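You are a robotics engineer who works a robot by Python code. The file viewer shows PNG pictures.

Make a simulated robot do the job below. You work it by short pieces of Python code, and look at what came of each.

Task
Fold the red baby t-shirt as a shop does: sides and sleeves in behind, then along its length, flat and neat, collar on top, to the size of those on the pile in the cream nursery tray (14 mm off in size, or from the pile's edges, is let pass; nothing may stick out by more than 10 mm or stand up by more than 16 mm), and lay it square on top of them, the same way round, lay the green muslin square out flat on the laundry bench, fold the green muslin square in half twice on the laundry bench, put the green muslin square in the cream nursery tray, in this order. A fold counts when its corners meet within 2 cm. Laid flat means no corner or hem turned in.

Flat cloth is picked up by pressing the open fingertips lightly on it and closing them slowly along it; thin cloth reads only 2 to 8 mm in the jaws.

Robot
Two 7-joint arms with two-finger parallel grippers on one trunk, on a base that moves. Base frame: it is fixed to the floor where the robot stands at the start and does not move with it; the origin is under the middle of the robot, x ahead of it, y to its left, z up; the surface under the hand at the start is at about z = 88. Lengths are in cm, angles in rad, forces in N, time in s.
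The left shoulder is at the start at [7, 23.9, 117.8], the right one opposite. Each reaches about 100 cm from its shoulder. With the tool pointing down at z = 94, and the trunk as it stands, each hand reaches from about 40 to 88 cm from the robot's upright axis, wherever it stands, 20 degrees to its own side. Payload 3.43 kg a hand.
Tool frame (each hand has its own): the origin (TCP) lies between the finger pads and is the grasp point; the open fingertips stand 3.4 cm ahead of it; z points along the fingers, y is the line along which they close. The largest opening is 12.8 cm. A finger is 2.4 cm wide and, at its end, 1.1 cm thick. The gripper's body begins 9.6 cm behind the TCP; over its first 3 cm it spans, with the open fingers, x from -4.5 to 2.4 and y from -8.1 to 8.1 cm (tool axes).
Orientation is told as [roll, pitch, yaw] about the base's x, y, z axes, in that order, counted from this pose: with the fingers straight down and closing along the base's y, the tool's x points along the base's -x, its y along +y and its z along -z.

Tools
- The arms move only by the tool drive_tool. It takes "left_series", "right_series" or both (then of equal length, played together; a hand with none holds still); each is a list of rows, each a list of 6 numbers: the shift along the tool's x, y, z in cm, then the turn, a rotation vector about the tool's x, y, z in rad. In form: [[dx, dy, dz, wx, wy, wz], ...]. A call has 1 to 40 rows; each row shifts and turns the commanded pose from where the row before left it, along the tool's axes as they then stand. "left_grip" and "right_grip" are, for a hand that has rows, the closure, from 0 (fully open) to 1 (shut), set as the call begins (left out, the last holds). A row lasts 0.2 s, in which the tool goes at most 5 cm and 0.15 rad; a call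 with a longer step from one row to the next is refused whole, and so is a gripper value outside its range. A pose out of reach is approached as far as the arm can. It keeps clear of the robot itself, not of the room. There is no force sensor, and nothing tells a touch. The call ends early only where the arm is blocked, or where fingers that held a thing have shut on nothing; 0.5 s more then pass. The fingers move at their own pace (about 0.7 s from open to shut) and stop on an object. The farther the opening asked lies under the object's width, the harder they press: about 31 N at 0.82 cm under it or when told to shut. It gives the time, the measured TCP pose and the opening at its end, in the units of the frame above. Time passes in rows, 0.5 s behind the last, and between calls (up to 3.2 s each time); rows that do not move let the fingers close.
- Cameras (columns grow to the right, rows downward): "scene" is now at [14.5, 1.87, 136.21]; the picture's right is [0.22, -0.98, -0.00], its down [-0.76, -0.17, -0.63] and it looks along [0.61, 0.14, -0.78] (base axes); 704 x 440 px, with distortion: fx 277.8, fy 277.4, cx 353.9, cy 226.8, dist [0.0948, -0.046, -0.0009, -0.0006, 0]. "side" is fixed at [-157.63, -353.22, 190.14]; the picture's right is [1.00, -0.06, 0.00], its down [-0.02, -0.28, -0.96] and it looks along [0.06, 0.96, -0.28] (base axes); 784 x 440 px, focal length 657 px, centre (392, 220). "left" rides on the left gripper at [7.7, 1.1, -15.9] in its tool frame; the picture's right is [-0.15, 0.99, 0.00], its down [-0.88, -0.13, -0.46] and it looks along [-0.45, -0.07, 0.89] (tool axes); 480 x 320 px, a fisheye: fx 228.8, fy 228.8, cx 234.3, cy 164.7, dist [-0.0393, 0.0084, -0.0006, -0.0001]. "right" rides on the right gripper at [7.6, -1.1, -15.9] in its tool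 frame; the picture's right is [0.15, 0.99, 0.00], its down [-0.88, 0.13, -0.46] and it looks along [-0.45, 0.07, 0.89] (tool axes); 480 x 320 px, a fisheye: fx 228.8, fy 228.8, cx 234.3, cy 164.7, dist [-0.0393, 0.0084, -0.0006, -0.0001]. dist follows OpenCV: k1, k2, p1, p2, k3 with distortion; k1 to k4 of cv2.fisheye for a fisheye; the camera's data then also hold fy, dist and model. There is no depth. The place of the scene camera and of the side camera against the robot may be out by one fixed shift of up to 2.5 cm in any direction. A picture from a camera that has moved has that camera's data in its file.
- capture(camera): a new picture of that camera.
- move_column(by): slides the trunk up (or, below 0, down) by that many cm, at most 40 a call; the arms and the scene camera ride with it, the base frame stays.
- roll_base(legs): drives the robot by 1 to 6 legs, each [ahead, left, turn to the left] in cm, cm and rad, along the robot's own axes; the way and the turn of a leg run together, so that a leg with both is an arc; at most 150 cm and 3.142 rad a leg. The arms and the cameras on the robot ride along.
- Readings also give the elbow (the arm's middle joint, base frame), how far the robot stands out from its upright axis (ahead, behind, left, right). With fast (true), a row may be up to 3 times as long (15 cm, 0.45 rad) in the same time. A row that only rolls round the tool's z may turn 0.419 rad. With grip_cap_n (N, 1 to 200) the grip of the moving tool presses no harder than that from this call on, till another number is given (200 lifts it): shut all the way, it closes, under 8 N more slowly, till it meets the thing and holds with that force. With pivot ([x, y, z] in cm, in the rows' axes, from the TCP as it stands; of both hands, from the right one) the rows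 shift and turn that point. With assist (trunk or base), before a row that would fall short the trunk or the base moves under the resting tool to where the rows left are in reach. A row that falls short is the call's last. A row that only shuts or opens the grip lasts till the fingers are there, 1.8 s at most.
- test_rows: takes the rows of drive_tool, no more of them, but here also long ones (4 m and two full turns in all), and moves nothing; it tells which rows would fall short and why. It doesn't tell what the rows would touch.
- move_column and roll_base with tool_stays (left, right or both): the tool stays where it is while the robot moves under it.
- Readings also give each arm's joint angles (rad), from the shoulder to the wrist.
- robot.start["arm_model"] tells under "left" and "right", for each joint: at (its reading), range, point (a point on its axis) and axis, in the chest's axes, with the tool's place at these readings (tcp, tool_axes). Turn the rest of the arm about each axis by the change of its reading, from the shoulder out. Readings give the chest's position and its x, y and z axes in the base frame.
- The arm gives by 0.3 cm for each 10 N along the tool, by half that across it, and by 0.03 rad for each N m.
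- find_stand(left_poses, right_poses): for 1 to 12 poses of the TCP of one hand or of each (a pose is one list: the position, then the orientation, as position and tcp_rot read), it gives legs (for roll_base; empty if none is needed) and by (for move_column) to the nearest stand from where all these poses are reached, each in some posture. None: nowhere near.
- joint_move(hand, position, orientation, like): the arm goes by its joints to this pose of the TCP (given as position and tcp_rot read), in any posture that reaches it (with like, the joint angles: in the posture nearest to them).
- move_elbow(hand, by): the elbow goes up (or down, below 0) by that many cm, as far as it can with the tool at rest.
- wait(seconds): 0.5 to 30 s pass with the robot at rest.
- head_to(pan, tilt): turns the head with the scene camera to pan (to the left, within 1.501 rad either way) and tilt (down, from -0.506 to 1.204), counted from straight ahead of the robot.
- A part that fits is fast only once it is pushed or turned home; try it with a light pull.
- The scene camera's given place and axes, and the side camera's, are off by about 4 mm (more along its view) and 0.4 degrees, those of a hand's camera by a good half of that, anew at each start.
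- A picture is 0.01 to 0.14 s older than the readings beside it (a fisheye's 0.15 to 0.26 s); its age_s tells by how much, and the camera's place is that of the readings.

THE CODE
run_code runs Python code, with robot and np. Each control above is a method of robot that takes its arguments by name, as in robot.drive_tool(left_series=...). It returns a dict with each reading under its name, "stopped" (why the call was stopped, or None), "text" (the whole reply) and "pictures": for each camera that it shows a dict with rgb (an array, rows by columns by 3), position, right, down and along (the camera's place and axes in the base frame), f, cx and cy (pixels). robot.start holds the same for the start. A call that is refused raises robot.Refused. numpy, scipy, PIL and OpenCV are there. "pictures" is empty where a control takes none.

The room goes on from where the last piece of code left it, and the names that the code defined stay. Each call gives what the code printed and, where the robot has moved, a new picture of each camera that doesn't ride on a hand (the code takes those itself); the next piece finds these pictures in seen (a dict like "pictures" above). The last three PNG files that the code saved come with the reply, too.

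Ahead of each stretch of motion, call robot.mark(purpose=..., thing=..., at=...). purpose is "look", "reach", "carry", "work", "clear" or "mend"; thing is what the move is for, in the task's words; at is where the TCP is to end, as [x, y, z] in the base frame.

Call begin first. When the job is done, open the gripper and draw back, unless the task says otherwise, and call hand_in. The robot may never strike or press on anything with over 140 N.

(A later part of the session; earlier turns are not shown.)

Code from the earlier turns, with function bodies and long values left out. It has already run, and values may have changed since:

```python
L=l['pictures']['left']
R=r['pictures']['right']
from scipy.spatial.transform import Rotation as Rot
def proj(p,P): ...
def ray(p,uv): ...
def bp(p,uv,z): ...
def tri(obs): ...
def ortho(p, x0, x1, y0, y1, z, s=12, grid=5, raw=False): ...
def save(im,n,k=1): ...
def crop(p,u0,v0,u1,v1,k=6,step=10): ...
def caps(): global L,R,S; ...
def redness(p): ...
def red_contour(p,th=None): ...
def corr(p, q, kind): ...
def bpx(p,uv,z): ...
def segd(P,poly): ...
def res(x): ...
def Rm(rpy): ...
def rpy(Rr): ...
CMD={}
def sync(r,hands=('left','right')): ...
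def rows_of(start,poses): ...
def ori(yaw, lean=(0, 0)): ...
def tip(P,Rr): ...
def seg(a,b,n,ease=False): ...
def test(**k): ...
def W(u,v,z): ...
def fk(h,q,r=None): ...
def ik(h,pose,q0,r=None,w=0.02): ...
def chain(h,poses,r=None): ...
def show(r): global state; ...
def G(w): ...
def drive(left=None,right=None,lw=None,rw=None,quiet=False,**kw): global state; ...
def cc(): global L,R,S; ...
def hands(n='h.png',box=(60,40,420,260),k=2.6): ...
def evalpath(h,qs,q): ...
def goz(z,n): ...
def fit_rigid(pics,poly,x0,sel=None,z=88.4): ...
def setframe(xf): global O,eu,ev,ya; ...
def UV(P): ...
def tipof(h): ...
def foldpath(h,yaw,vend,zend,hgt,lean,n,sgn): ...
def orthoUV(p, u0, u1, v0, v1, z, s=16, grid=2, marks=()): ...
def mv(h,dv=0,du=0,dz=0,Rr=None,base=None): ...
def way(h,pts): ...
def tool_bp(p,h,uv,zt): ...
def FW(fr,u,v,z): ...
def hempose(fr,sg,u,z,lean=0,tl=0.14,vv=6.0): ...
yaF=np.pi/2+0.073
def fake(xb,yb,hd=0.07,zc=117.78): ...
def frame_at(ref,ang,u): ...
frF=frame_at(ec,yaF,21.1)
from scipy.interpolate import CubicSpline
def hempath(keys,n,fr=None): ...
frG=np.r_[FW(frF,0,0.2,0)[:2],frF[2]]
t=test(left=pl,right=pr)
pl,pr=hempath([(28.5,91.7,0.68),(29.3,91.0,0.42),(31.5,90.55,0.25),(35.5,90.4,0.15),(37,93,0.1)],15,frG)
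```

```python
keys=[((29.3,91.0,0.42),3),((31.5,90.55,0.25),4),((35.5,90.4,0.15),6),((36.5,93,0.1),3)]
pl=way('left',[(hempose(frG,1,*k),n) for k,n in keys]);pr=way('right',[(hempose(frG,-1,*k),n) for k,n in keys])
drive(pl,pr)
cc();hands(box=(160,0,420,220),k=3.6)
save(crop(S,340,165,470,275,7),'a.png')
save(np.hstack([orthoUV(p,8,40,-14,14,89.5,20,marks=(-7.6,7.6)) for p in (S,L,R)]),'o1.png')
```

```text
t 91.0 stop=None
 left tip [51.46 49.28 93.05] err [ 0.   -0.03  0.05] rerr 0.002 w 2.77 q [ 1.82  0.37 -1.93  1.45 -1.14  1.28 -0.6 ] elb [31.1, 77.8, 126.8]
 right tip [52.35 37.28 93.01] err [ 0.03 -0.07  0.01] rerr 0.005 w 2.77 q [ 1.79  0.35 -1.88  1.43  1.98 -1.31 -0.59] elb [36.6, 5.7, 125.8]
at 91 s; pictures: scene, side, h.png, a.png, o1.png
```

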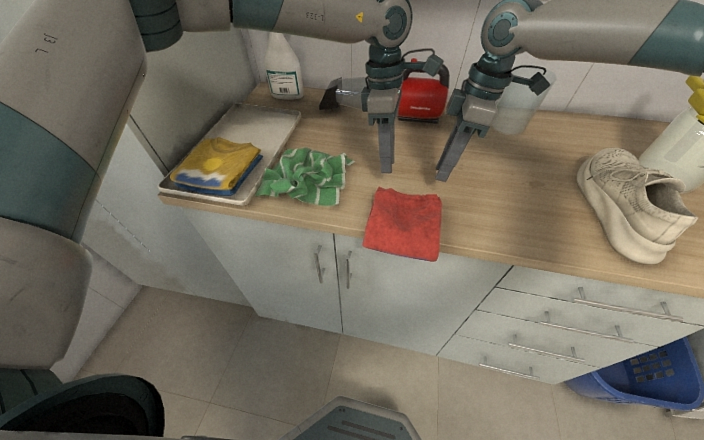

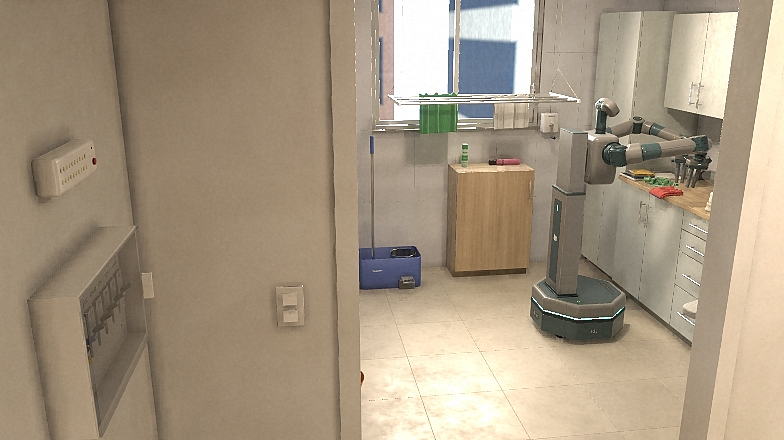

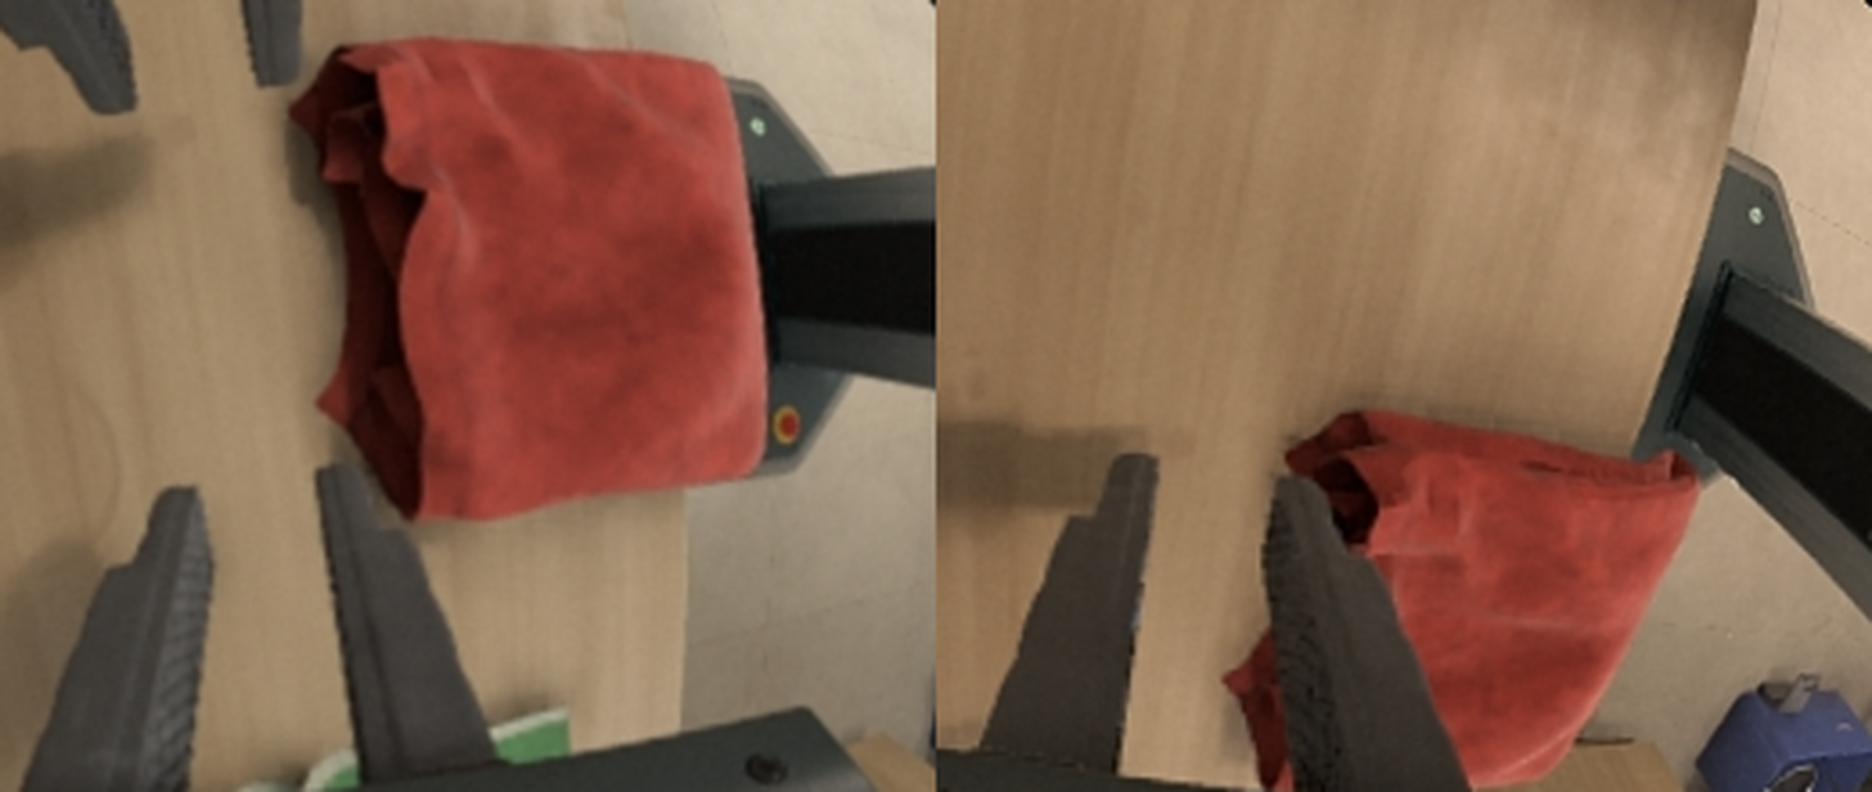

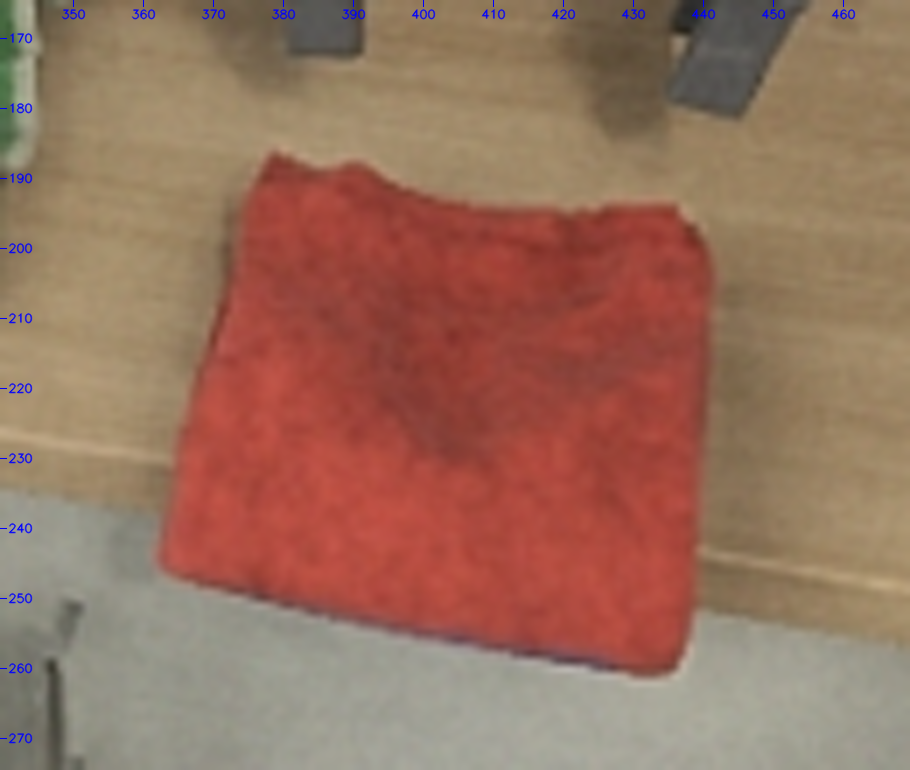

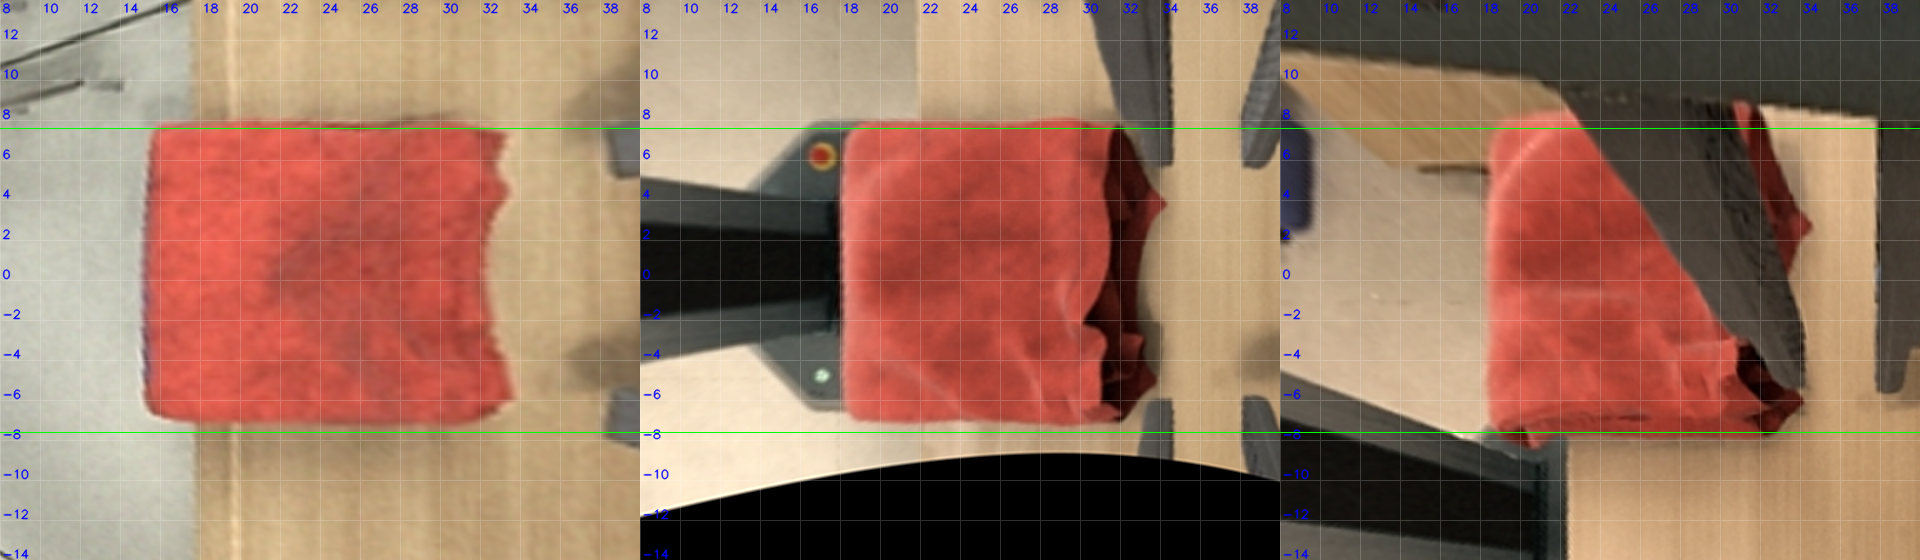

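```python
keys=[((28.2,92.3,0.0,0.1,5.5),5),((29.2,89.5,0,0.1,5.5),4),((30.7,89.4,0,0.1,5.5),4),((31.6,90.6,0,0.1,5.5),2),((33,94,0,0.12,5.8),3)]
pl=way('left',[(hempose(frG,1,*k),n) for k,n in keys]);pr=way('right',[(hempose(frG,-1,*k),n) for k,n in keys])
t=test(left=pl,right=pr)
robot.mark(purpose="work",thing="red baby t-shirt",at=[float(v) for v in pl[12][0]])
if 'every row' in t['text']:
    drive(pl,pr,0.9,0.9)
    cc();hands(box=(160,0,420,220),k=3.6)
    save(crop(S,340,165,470,275,7),'a.png')
    save(np.vstack([np.hstack([orthoUV(p,8,40,-14,14,z,20,marks=(-7.6,7.6)) for p in (S,L,R)]) for z in (88.4,90)]),'o1.png')
```

```text
every row is in reach
t 95.2 stop=None
 left tip [48.04 48.85 94.05] err [ 0.06 -0.01  0.05] rerr 0.001 w 0.85 q [ 1.9   0.41 -1.97  1.68 -1.25  1.18 -0.41] elb [29.6, 79.6, 129.7]
 right tip [48.87 37.23 94.04] err [ 0.02 -0.06  0.04] rerr 0.006 w 0.79 q [ 1.86  0.4  -1.92  1.67  1.86 -1.21 -0.39] elb [35.4, 3.6, 128.6]
at 95 s; pictures: scene, side, h.png, a.png, o1.png
```

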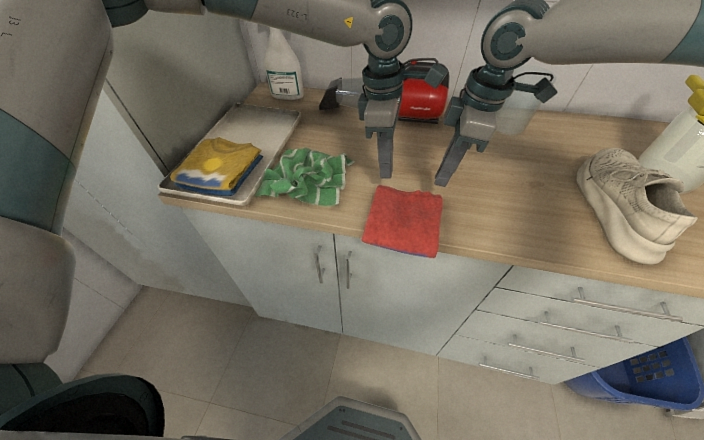

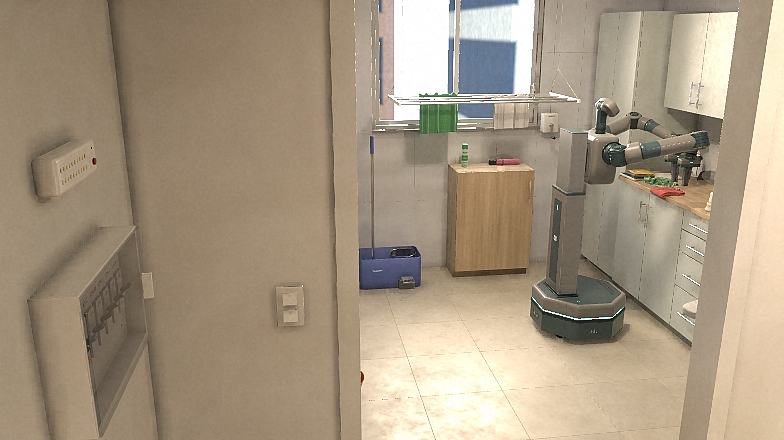

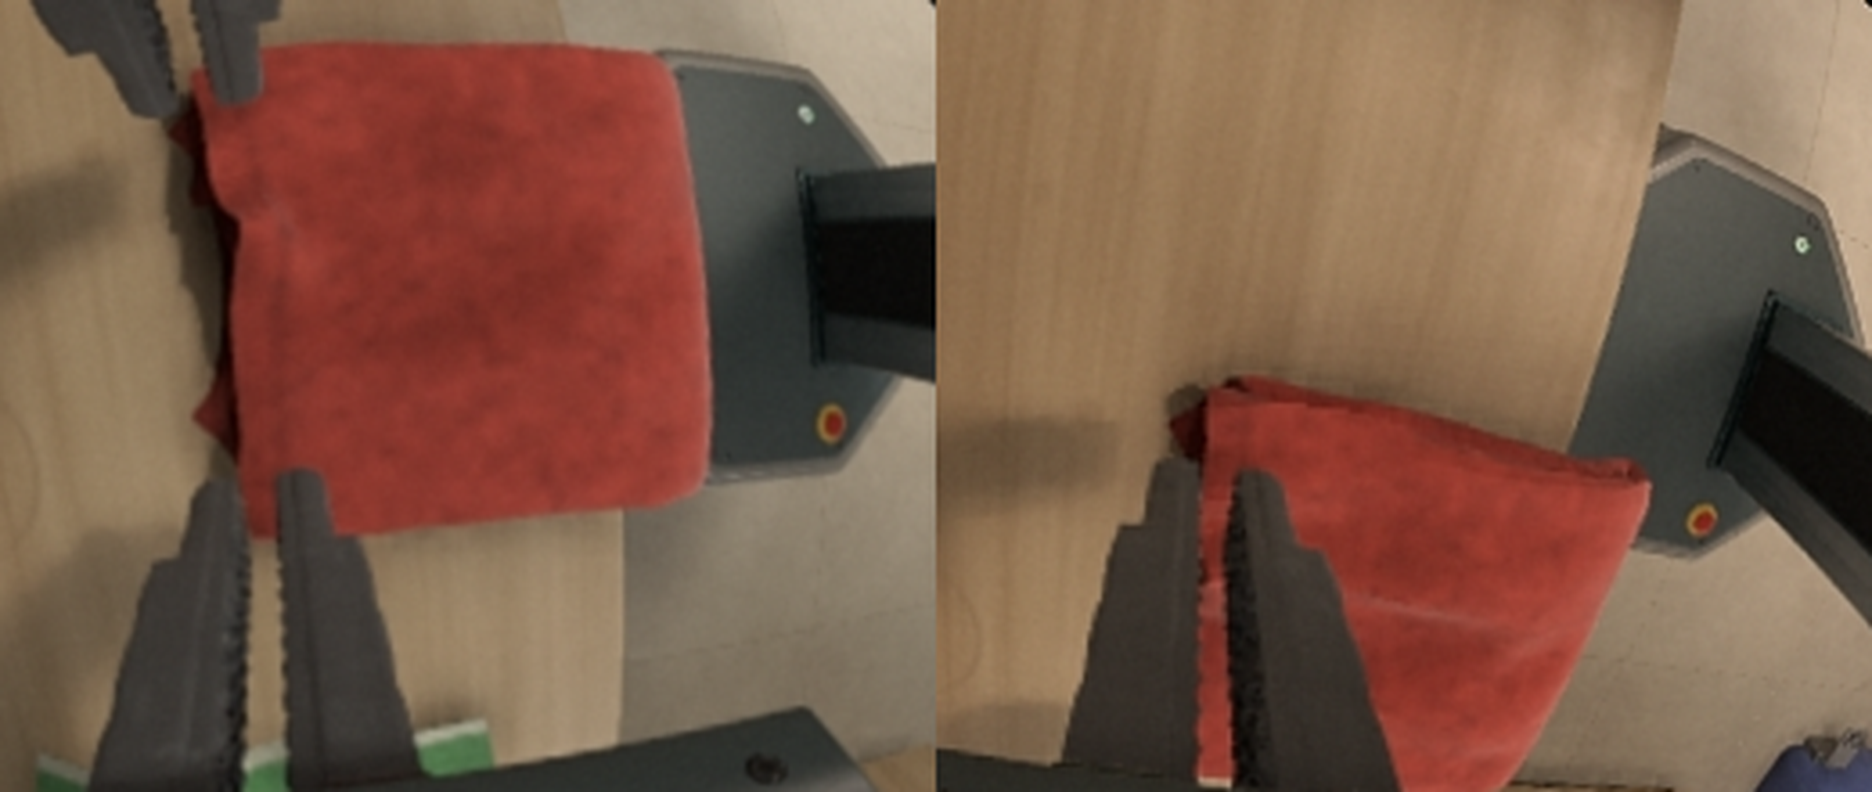

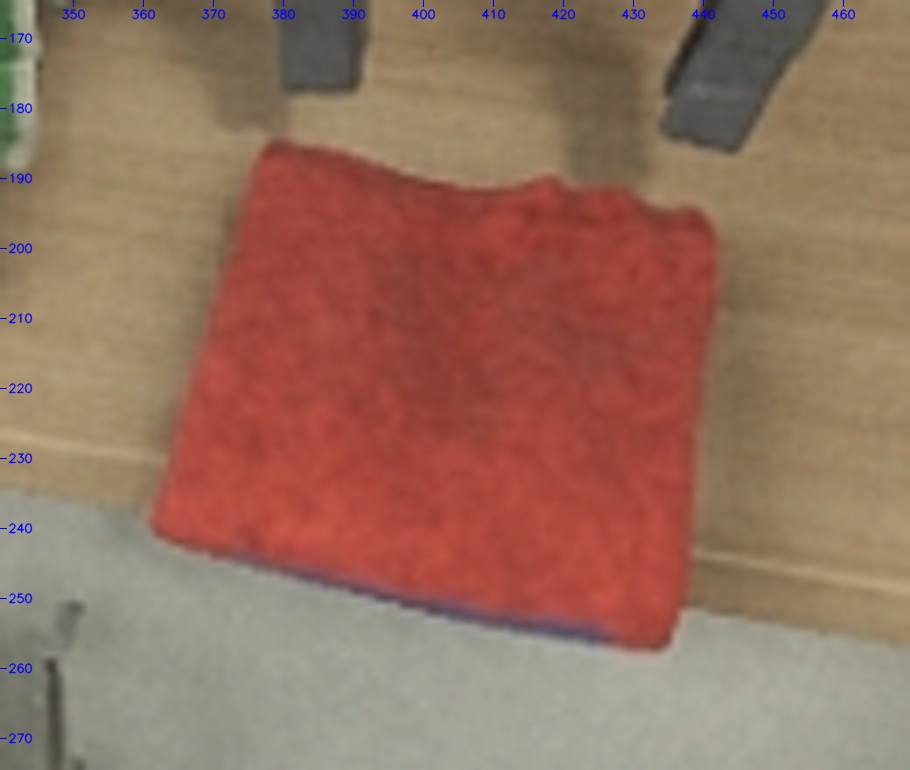

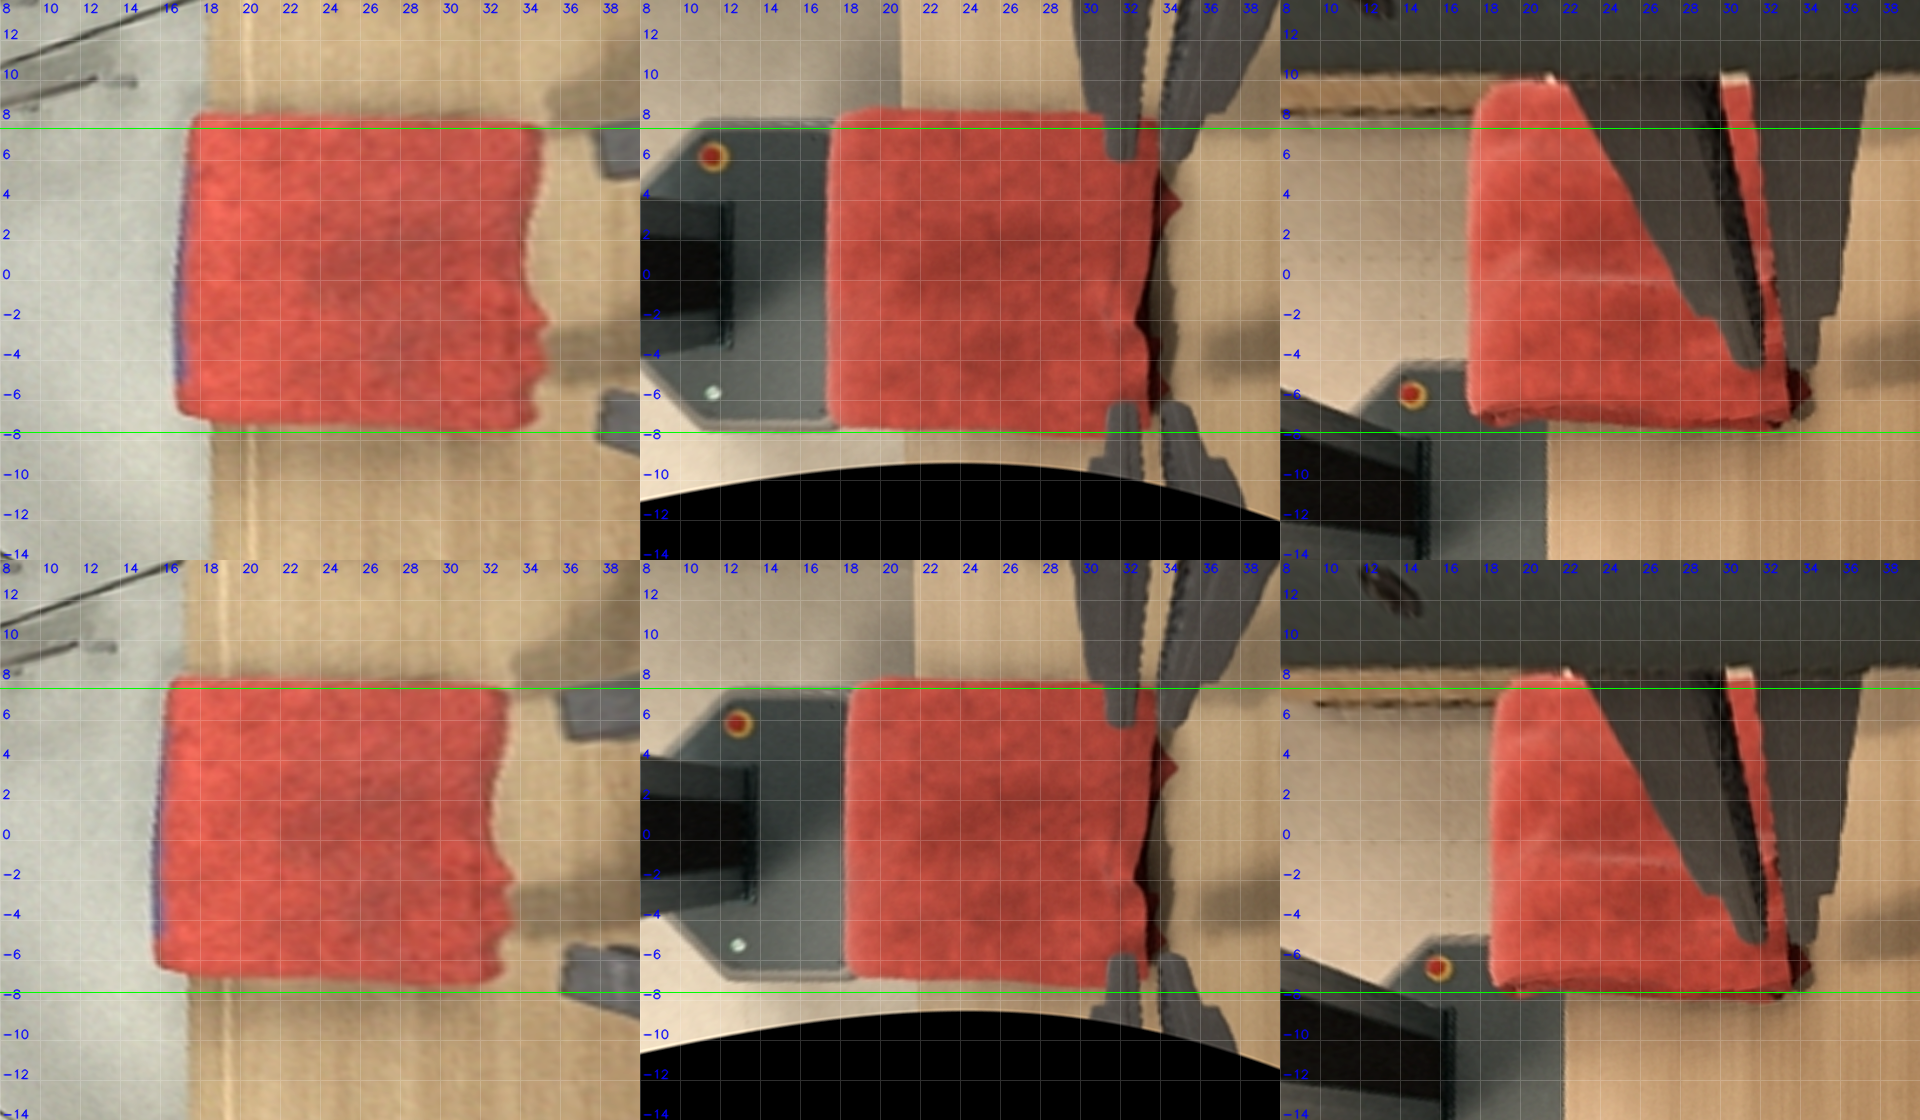

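```python
yaP=yaF-0.03;hdP=yaP-np.pi/2
nb=np.array([np.cos(hdP),np.sin(hdP)])
def lp(P,yaw,lean,n=None): return tip(P,ori(yaw,-lean*(nb if n is None else n)))
def spl(keys,n,f):
    K=np.array(keys,float);s=np.linspace(0,1,len(K));cs=CubicSpline(s,K,bc_type='natural');return [f(p) for p in cs(np.linspace(0,1,n+1)[1:])]
def maxstep(h,ps):
    a=np.array(rows_of(CMD[h],ps));return np.linalg.norm(a[:,:3],axis=1).max().round(2),np.linalg.norm(a[:,3:],axis=1).max().round(3)
Tg=FW(frF,20.3,0.45,88.7)
for ln in (1.15,1.0,0.85):
    t0=tipof('left');pre=Tg-np.r_[4.5*nb,0]
    keys=[(*t0,hdP+np.pi/2,0),(43,48,97.5,hdP+np.pi/4,0.25*ln),(36,46,97.5,hdP,0.5*ln),(30.5,43.5,94.5,hdP-np.pi/4,0.75*ln),(*pre,hdP-np.pi/2,ln)]
    pl=spl(keys,27,lambda p:lp(p[:3],p[3],p[4]))
    pr=way('right',[(tip([48,20,101],ori(np.pi/2)),8)]);pr+=[pr[-1]]*19
    print(ln,maxstep('left',pl));t=test(left=pl+[lp(Tg,hdP-np.pi/2,ln)],right=pr+pr[-1:])
chain('left',pl[::4]+pl[-1:])
```

```text
1.15 (np.float64(1.3), np.float64(0.195))
left hand would fall short: row 16, 17, 18, 19, 20, 21, 22, 23, 24, 25, 26, 27 (row 16: joint 4 at its end (1 is at the shoulder); short by 0.7 cm and 0.07 rad; another posture of the arm reaches the last pose; with assist the robot looks for a place from which the rows are in reach)
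1.0 (np.float64(1.28), np.float64(0.194))
left hand would fall short: row 17, 18, 19, 20, 21, 22, 23, 24, 25, 26, 27 (row 17: joint 4 at its end (1 is at the shoulder); short by 0.3 cm and 0.017 rad; another posture of the arm reaches the last pose; with assist the robot looks for a place from which the rows are in reach)
0.85 (np.float64(1.27), np.float64(0.193))
left hand would fall short: row 19, 20, 21, 22, 23, 24, 25, 26, 27 (row 19: joint 4 at its end (1 is at the shoulder); short by 0.5 cm and 0.052 rad; another posture of the arm reaches the last pose; with assist the robot looks for a place from which the rows are in reach)
left [47.2 48.8 98. ] [ 1.93  0.34 -1.99  1.69 -1.29  1.25 -0.48] 0.0 elb [ 30.  77. 131.] wr [ 46.  49. 122.]
left [ 43.9  48.3 100.2] [ 1.99  0.38 -1.97  1.89 -1.42  1.22 -0.74] 0.0 elb [ 29.  78. 133.] wr [ 40.  48. 124.]
left [ 39.9  47.4 101.2] [ 2.05  0.39 -1.96  2.1  -1.58  1.2  -0.96] 0.0 elb [ 28.  79. 135.] wr [ 33.  47. 124.]
left [ 35.2  46.1 100.7] [ 2.09  0.33 -1.98  2.31 -1.76  1.22 -1.11] 0.0 elb [ 28.  76. 137.] wr [ 26.  46. 122.]
left [30.8 44.6 99.2] [ 2.11  0.18 -2.02  2.47 -1.94  1.29 -1.23] 0.0 elb [ 29.  70. 139.] wr [ 19.  44. 120.]
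left [28.2 43.2 96.7] [ 1.56  0.14 -1.65  2.49 -2.09  1.99 -1.76] 1.53 elb [ 35.  68. 117.] wr [ 15.  41. 116.]
left [28.2 42.4 93. ] [ 1.6   0.02 -1.91  2.49 -2.27  1.99 -2.04] 1.54 elb [ 35.  64. 118.] wr [ 13.  40. 110.]
left [28.7 42.1 90.9] [ 1.6  -0.03 -2.05  2.49 -2.39  1.99 -2.18] 0.9 elb [ 35.  62. 118.] wr [ 11.  40. 106.]
at 95 s; pictures: scene, side
```

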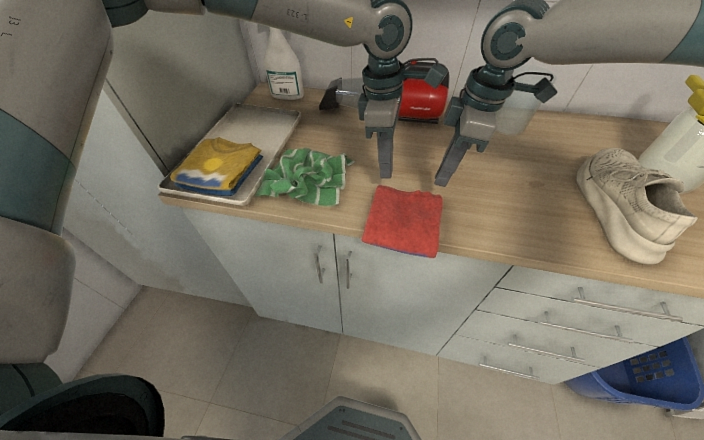

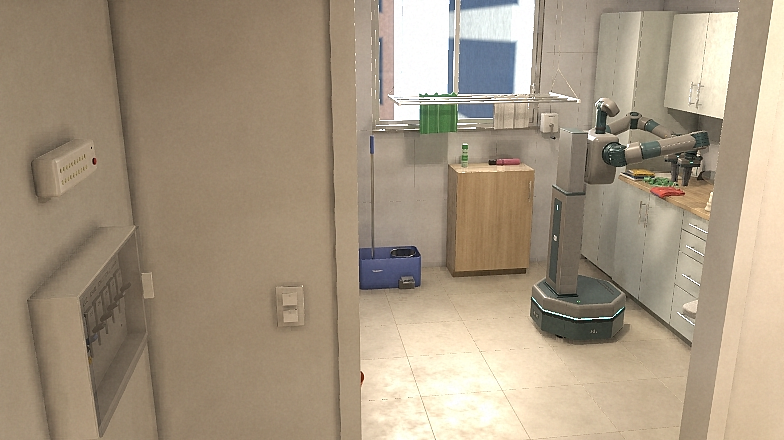

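```python
nP=np.array([np.cos(0.07),np.sin(0.07)])
for xb,yb in ((-30,43),(-30,38),(-34,40)):
    fk_=fake(xb,yb);print(xb,yb)
    ln=1.15
    ps=[lp([31,52,94],hdP+np.pi/2,0),lp([30,48,94],hdP+np.pi/4,.3),lp([30,46,93],hdP,.6),lp([30,44,91],hdP-np.pi/4,.9),lp(Tg-np.r_[4.5*nb,0],hdP-np.pi/2,ln),lp(Tg,hdP-np.pi/2,ln),
        lp([42,42.5,97],hdP-np.pi/2,0.7),lp([44,43,107],hdP-np.pi/2,0.15),lp([44,55,110],hdP,0.05),lp([47,80,110],hdP+np.pi/2,0.1),lp([50,89.5,107],.07+np.pi/2,0.3,nP),lp([42,89,99],.07+np.pi/2,0.8,nP),lp([37.5,88.7,94],.07+np.pi/2,1.2,nP),lp([32,88.3,94.5],.07+np.pi/2,1.2,nP)]
    chain('left',ps,fk_)
```

```text
-30 43
left [31.  52.  97.4] [ 1.91  0.3  -1.99  1.62 -1.25  1.25 -0.39] 0.0 elb [ 15.  80. 131.] wr [ 31.  52. 121.]
left [29.  48.  97.2] [ 1.96  0.25 -2.02  1.89 -1.61  1.13 -0.75] 0.0 elb [ 14.  78. 133.] wr [ 22.  48. 120.]
left [28.1 45.9 95.8] [ 2.03  0.12 -2.16  2.07 -2.03  1.12 -1.06] 0.0 elb [ 14.  73. 135.] wr [ 15.  45. 115.]
left [27.3 43.9 93.1] [ 2.06 -0.15 -2.38  2.16 -2.37  1.25 -1.33] 0.0 elb [ 14.  61. 136.] wr [  9.  43. 108.]
left [28.1 42.1 90.1] [ 1.97 -0.38 -2.55  2.09 -2.49  1.47 -1.85] 0.0 elb [ 14.  53. 131.] wr [  7.  41. 100.]
left [32.6 42.3 90.1] [ 1.94 -0.3  -2.55  1.99 -2.54  1.4  -1.96] 0.0 elb [ 15.  56. 130.] wr [ 11.  41. 100.]
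left [39.8 42.4 99.6] [ 2.08 -0.01 -2.25  1.71 -1.92  0.93 -2.83] 0.0 elb [ 14.  67. 137.] wr [ 25.  42. 118.]
left [ 43.5  43.  110.4] [ 2.08  0.1  -2.    1.56 -1.57  1.1  -2.98] 10.33 elb [ 13.  72. 138.] wr [ 28.  43. 129.]
left [ 43.8  55.  113.4] [ 2.    0.14 -1.95  0.96 -1.08  1.55 -2.44] 0.0 elb [ 14.  73. 135.] wr [ 43.  55. 137.]
left [ 46.7  80.  113.4] [ 2.04  0.42 -2.17  0.84 -1.02  1.49 -1.3 ] 0.0 elb [ 11.  85. 135.] wr [ 44.  80. 137.]
left [ 49.   89.4 110.2] [ 2.02  0.58 -2.19  0.92 -1.12  1.24 -1.35] 0.0 elb [  8.  91. 132.] wr [ 42.  89. 133.]
left [ 39.6  88.8 101.4] [ 1.88  1.09 -1.99  1.86 -2.16  0.87 -0.53] 0.0 elb [ -5. 106. 123.] wr [ 23.  88. 118.]
left [34.3 88.5 95.2] [ 0.32  0.96 -0.33  2.11 -2.84  0.95 -0.77] 0.0 elb [-16. 103.  95.] wr [ 12.  87. 104.]
left [28.8 88.1 95.7] [ 0.12  0.97 -0.16  2.27 -2.84  1.   -0.78] 0.0 elb [-21. 103.  94.] wr [  7.  87. 104.]
-30 38
left [31.  52.  97.4] [ 1.92  0.4  -2.01  1.67 -1.26  1.26 -0.45] 0.0 elb [ 13.  79. 130.] wr [ 31.  52. 121.]
left [29.  48.  97.2] [ 1.97  0.36 -2.03  1.95 -1.64  1.13 -0.8 ] 0.0 elb [ 13.  78. 132.] wr [ 22.  48. 120.]
left [28.1 45.9 95.8] [ 2.02  0.25 -2.17  2.15 -2.09  1.13 -1.11] 0.0 elb [ 14.  73. 134.] wr [ 15.  45. 115.]
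left [27.3 43.9 93.1] [ 2.04 -0.02 -2.4   2.24 -2.47  1.29 -1.36] 0.0 elb [ 15.  62. 135.] wr [  9.  43. 108.]
left [28.1 42.1 90.1] [ 1.91 -0.21 -2.55  2.18 -2.62  1.57 -1.92] 0.0 elb [ 16.  55. 129.] wr [  7.  41. 100.]
left [32.6 42.3 90.1] [ 1.91 -0.15 -2.55  2.07 -2.66  1.46 -2.01] 0.0 elb [ 16.  57. 129.] wr [ 11.  41. 100.]
left [39.8 42.4 99.6] [ 2.08  0.1  -2.27  1.79 -1.98  0.92 -2.84] 0.0 elb [ 14.  67. 137.] wr [ 25.  42. 118.]
left [ 43.5  43.  110.4] [ 2.16  0.16 -2.13  1.65 -1.57  0.99 -2.98] 10.57 elb [ 11.  69. 140.] wr [ 28.  42. 128.]
left [ 43.8  55.  113.4] [ 2.05  0.21 -2.06  1.   -1.01  1.5  -2.51] 0.0 elb [ 13.  71. 136.] wr [ 43.  55. 137.]
left [ 46.7  80.  113.4] [ 2.05  0.43 -2.29  0.76 -0.94  1.48 -1.43] 0.0 elb [ 11.  81. 135.] wr [ 44.  80. 137.]
left [ 49.   89.4 110.2] [ 2.02  0.57 -2.29  0.79 -1.01  1.24 -1.5 ] 0.0 elb [  8.  86. 132.] wr [ 42.  89. 133.]
left [ 39.6  88.8 101.4] [ 1.94  1.14 -2.08  1.79 -2.07  0.77 -0.66] 0.0 elb [ -8. 101. 124.] wr [ 23.  88. 118.]
left [34.3 88.5 95.2] [ 0.38  1.17 -0.5   2.03 -2.84  0.76 -0.58] 0.0 elb [-18. 102. 102.] wr [ 12.  87. 104.]
left [28.8 88.1 95.7] [ 0.07  1.18 -0.2   2.18 -2.84  0.8  -0.6 ] 0.0 elb [-23. 102. 101.] wr [  7.  87. 104.]
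-34 40
left [31.  52.  97.4] [ 1.88  0.31 -1.99  1.49 -1.24  1.29 -0.53] 0.0 elb [ 11.  78. 129.] wr [ 31.  52. 121.]
left [29.  48.  97.2] [ 1.93  0.3  -2.02  1.79 -1.6   1.13 -0.9 ] 0.0 elb [ 10.  77. 131.] wr [ 22.  48. 120.]
left [28.1 45.9 95.8] [ 1.99  0.21 -2.16  2.   -2.04  1.09 -1.21] 0.0 elb [ 10.  73. 134.] wr [ 15.  45. 115.]
left [27.3 43.9 93.1] [ 2.02 -0.03 -2.39  2.1  -2.43  1.21 -1.46] 0.0 elb [ 11.  64. 134.] wr [  9.  43. 108.]
left [28.1 42.1 90.1] [ 1.92 -0.23 -2.55  2.05 -2.61  1.45 -1.97] 0.0 elb [ 12.  56. 130.] wr [  7.  41. 100.]
left [32.6 42.3 90.1] [ 1.91 -0.18 -2.55  1.93 -2.63  1.35 -2.06] 0.0 elb [ 12.  58. 129.] wr [ 11.  41. 100.]
left [39.8 42.4 99.6] [ 2.02  0.06 -2.23  1.62 -1.92  0.92 -2.98] 0.0 elb [ 11.  67. 135.] wr [ 25.  42. 118.]
left [ 43.5  43.  110.4] [ 2.17  0.08 -2.22  1.55 -1.57  0.88 -2.98] 11.71 elb [  8.  68. 140.] wr [ 26.  43. 127.]
left [ 43.8  55.  113.4] [ 1.97  0.07 -2.04  0.68 -1.01  1.59 -2.64] 0.0 elb [ 11.  67. 133.] wr [ 43.  55. 137.]
left [ 46.7  80.  113.4] [ 1.86  0.2  -2.1   0.17 -1.06  1.67 -1.65] 0.09 elb [ 12.  73. 128.] wr [ 44.  80. 137.]
left [ 49.   89.4 110.2] [ 1.78  0.28 -2.08  0.05 -1.04  1.47 -1.8 ] 0.26 elb [ 12.  76. 125.] wr [ 42.  89. 133.]
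left [ 39.6  88.8 101.4] [ 1.66  0.4  -1.96  0.05 -0.88  1.43 -2.04] 14.0 elb [ 11.  81. 120.] wr [ 40.  98. 124.]
left [34.3 88.5 95.2] [ 1.25  0.61 -0.22  0.05 -1.5   1.4  -2.98] 20.74 elb [  4.  91. 110.] wr [ 29. 112. 100.]
left [28.8 88.1 95.7] [ 1.23  0.67 -0.13  0.05 -1.57  1.57 -2.98] 23.58 elb [  3.  93. 110.] wr [ 26. 116. 100.]
at 95 s; pictures: none, as the robot has not moved
```

```python
robot.mark(purpose="reach",thing="red baby t-shirt",at=[float(v) for v in lp(Tg,hdP-np.pi/2,1.15)[0]])
r=robot.roll_base(legs=[[-15.5,5.5,0.0]]);sync(r);show(r);print(r['robot x, y, heading'])
cc()
save(np.hstack([orthoUV(p,8,40,-14,14,z,20,marks=(-7.6,7.6)) for p,z in ((S,88.4),(L,89.3),(R,89.3))]),'o1.png')
hands(box=(0,0,480,240),k=2)
ln=1.15;t0=tipof('left');pre=Tg-np.r_[4.5*nb,0]
keys=[(*t0,hdP+np.pi/2,0),(30.5,50,94.5,hdP+np.pi/4,0.28*ln),(29.5,46.5,93.5,hdP,0.55*ln),(29.5,43.5,91.3,hdP-np.pi/4,0.8*ln),(*pre,hdP-np.pi/2,ln)]
app=spl(keys,36,lambda p:lp(p[:3],p[3],p[4]))
print(maxstep('left',app))
y0=hdP-np.pi/2
rest=[lp(Tg,y0,ln),lp([37,42.4,94],y0,1.05),lp([38.5,42.5,99],y0,0.8),lp([38.5,42.5,104],y0+0.3,0.6),lp([39,47,109],y0+1.0,0.3),lp([41,57,110],y0+2.0,0.15),lp([45,75,110],y0+np.pi,0.15),lp([50,89.5,107.5],.07+np.pi/2,0.3,nP),lp([44,89,101],.07+np.pi/2,0.6,nP),lp([39.5,89,96.5],.07+np.pi/2,0.95,nP),lp([37.5,88.7,94.3],.07+np.pi/2,1.15,nP),lp([32,88.3,94.5],.07+np.pi/2,1.15,nP)]
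pr=way('right',[(tip([40,18,101],ori(np.pi/2)),6)])
seq=app[1::2]+rest
t=test(left=seq,right=pr+pr[-1:]*(len(seq)-6))
```

```text
t 97.4 stop=None
 left tip [32.49 53.15 94.01] err [0. 0. 0.] rerr 0.000 w 0.85 q [ 1.9   0.41 -1.97  1.68 -1.25  1.18 -0.41] elb [14.1, 83.9, 129.7]
 right tip [33.31 41.59 93.97] err [0. 0. 0.] rerr 0.000 w 0.79 q [ 1.86  0.4  -1.92  1.67  1.86 -1.21 -0.39] elb [19.9, 8.0, 128.6]
[-28.62, 42.61, 0.069]
(np.float64(0.83), np.float64(0.172))
left hand would fall short: row 29 (row 29: joint 5 at its end (1 is at the shoulder); short by 0.7 cm and 0.035 rad; another posture of the arm reaches the last pose; with assist the robot looks for a place from which the rows are in reach)
at 97 s; pictures: scene, side, o1.png, h.png
```

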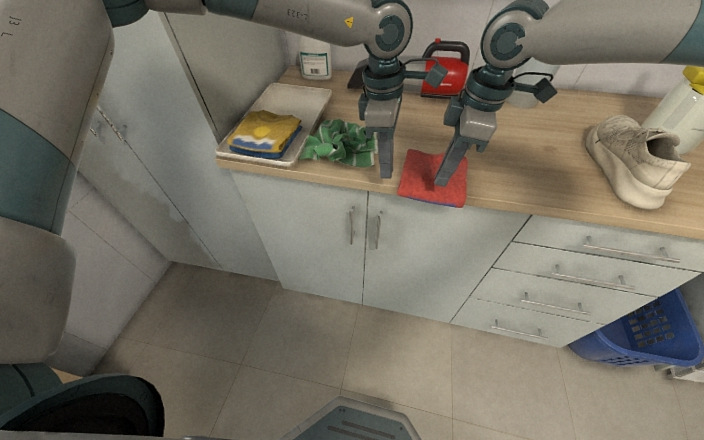

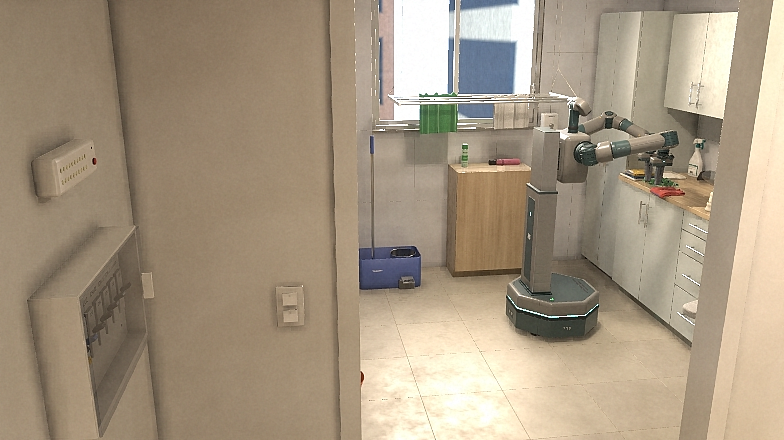

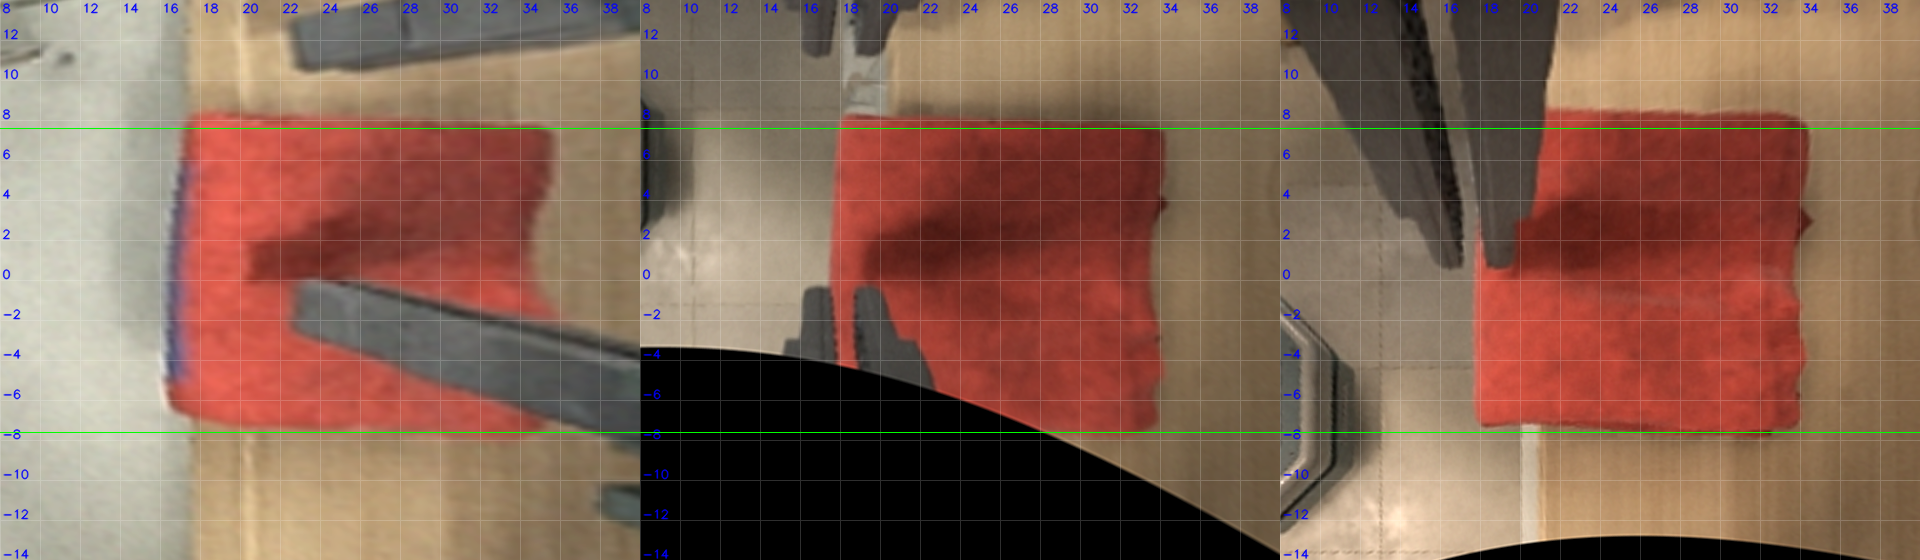

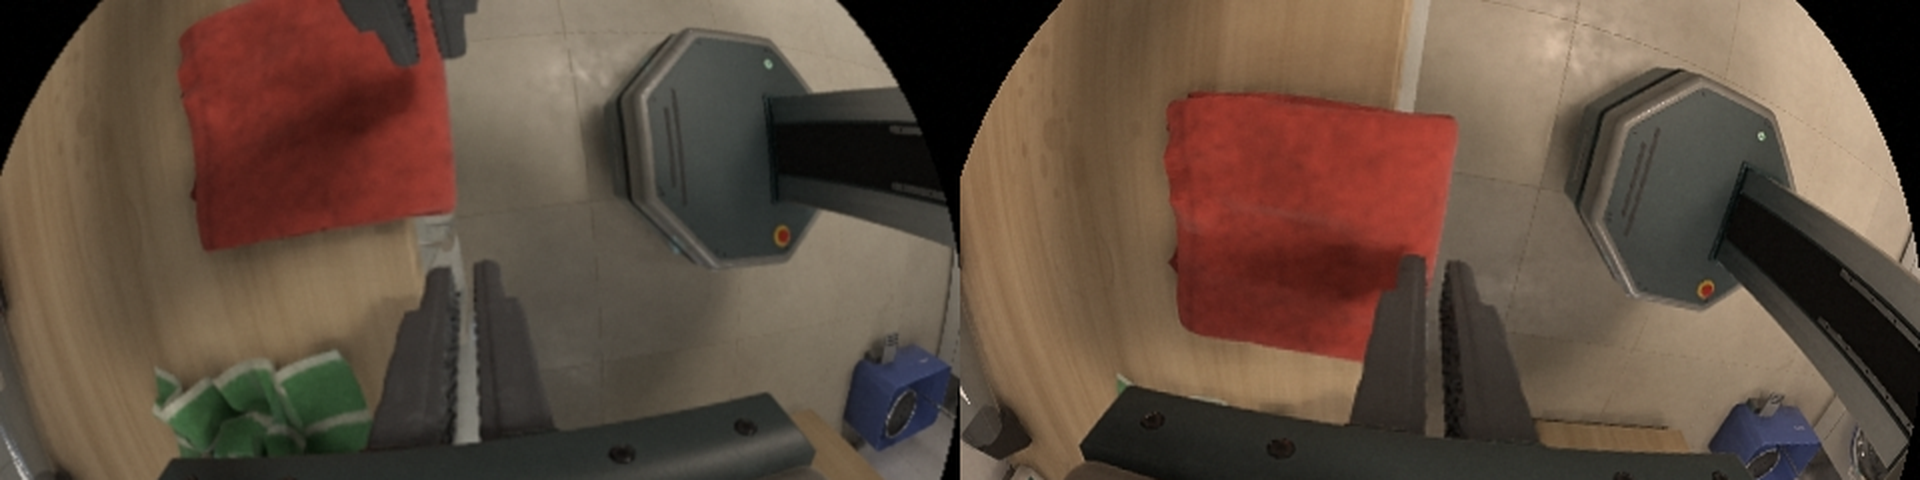

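```python
def resamp(h,dense,vmax=2.5,wmax=0.135,n=None):
    ps=[CMD[h]]+dense
    c=np.r_[0,np.cumsum([max(np.linalg.norm(b[0]-a[0])/vmax,np.linalg.norm(Rot.from_matrix(a[1].T@b[1]).as_rotvec())/wmax)+1e-9 for a,b in zip(ps,ps[1:])])]
    n=n or int(np.ceil(c[-1]));o=[]
    for s in np.linspace(0,c[-1],n+1)[1:]:
        i=min(np.searchsorted(c,s)-1,len(ps)-2);t=min(1,(s-c[i])/(c[i+1]-c[i]));a,b=ps[i],ps[i+1]
        o.append((a[0]+(b[0]-a[0])*t,a[1]@Rot.from_rotvec(Rot.from_matrix(a[1].T@b[1]).as_rotvec()*t).as_matrix()))
    return o
def pad(ps,n): return ps+ps[-1:]*(n-len(ps))
Tg=FW(frF,20.2,0.45,88.65);pre=Tg-np.r_[4.2*nb,0]
keys=[(*t0,hdP+np.pi/2,0),(30.3,50.5,94.5,hdP+np.pi/4,0.28*ln),(29,47,93.5,hdP,0.55*ln),(29,43.5,91.3,hdP-np.pi/4,0.8*ln),(*pre,hdP-np.pi/2,ln)]
app=resamp('left',spl(keys,200,lambda p:lp(p[:3],p[3],p[4])))
pr=pad(way('right',[(tip([36,16,101],ori(np.pi/2)),9)]),len(app))
print(len(app));t=test(left=app,right=pr)
if 'every row' in t['text']:
    drive(app,pr,6.0,None)
    cc();hands(box=(0,0,480,240),k=2)
```

```text
26
every row is in reach
t 104.0 stop=None
 left tip [31.34 42.11 88.64] err [-0.09 -0.1  -0.02] rerr 0.005 w 6.04 q [ 1.83 -0.21 -2.4   2.14 -2.59  1.67 -2.05] elb [17.8, 58.8, 126.2]
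 right tip [ 35.87  16.04 101.1 ] err [-0.12  0.03  0.1 ] rerr 0.003 w 0.79 q [ 2.02  0.8  -1.97  1.67  1.87 -1.47 -0.71] elb [11.1, -7.3, 130.7]
at 104 s; pictures: scene, side, h.png
```

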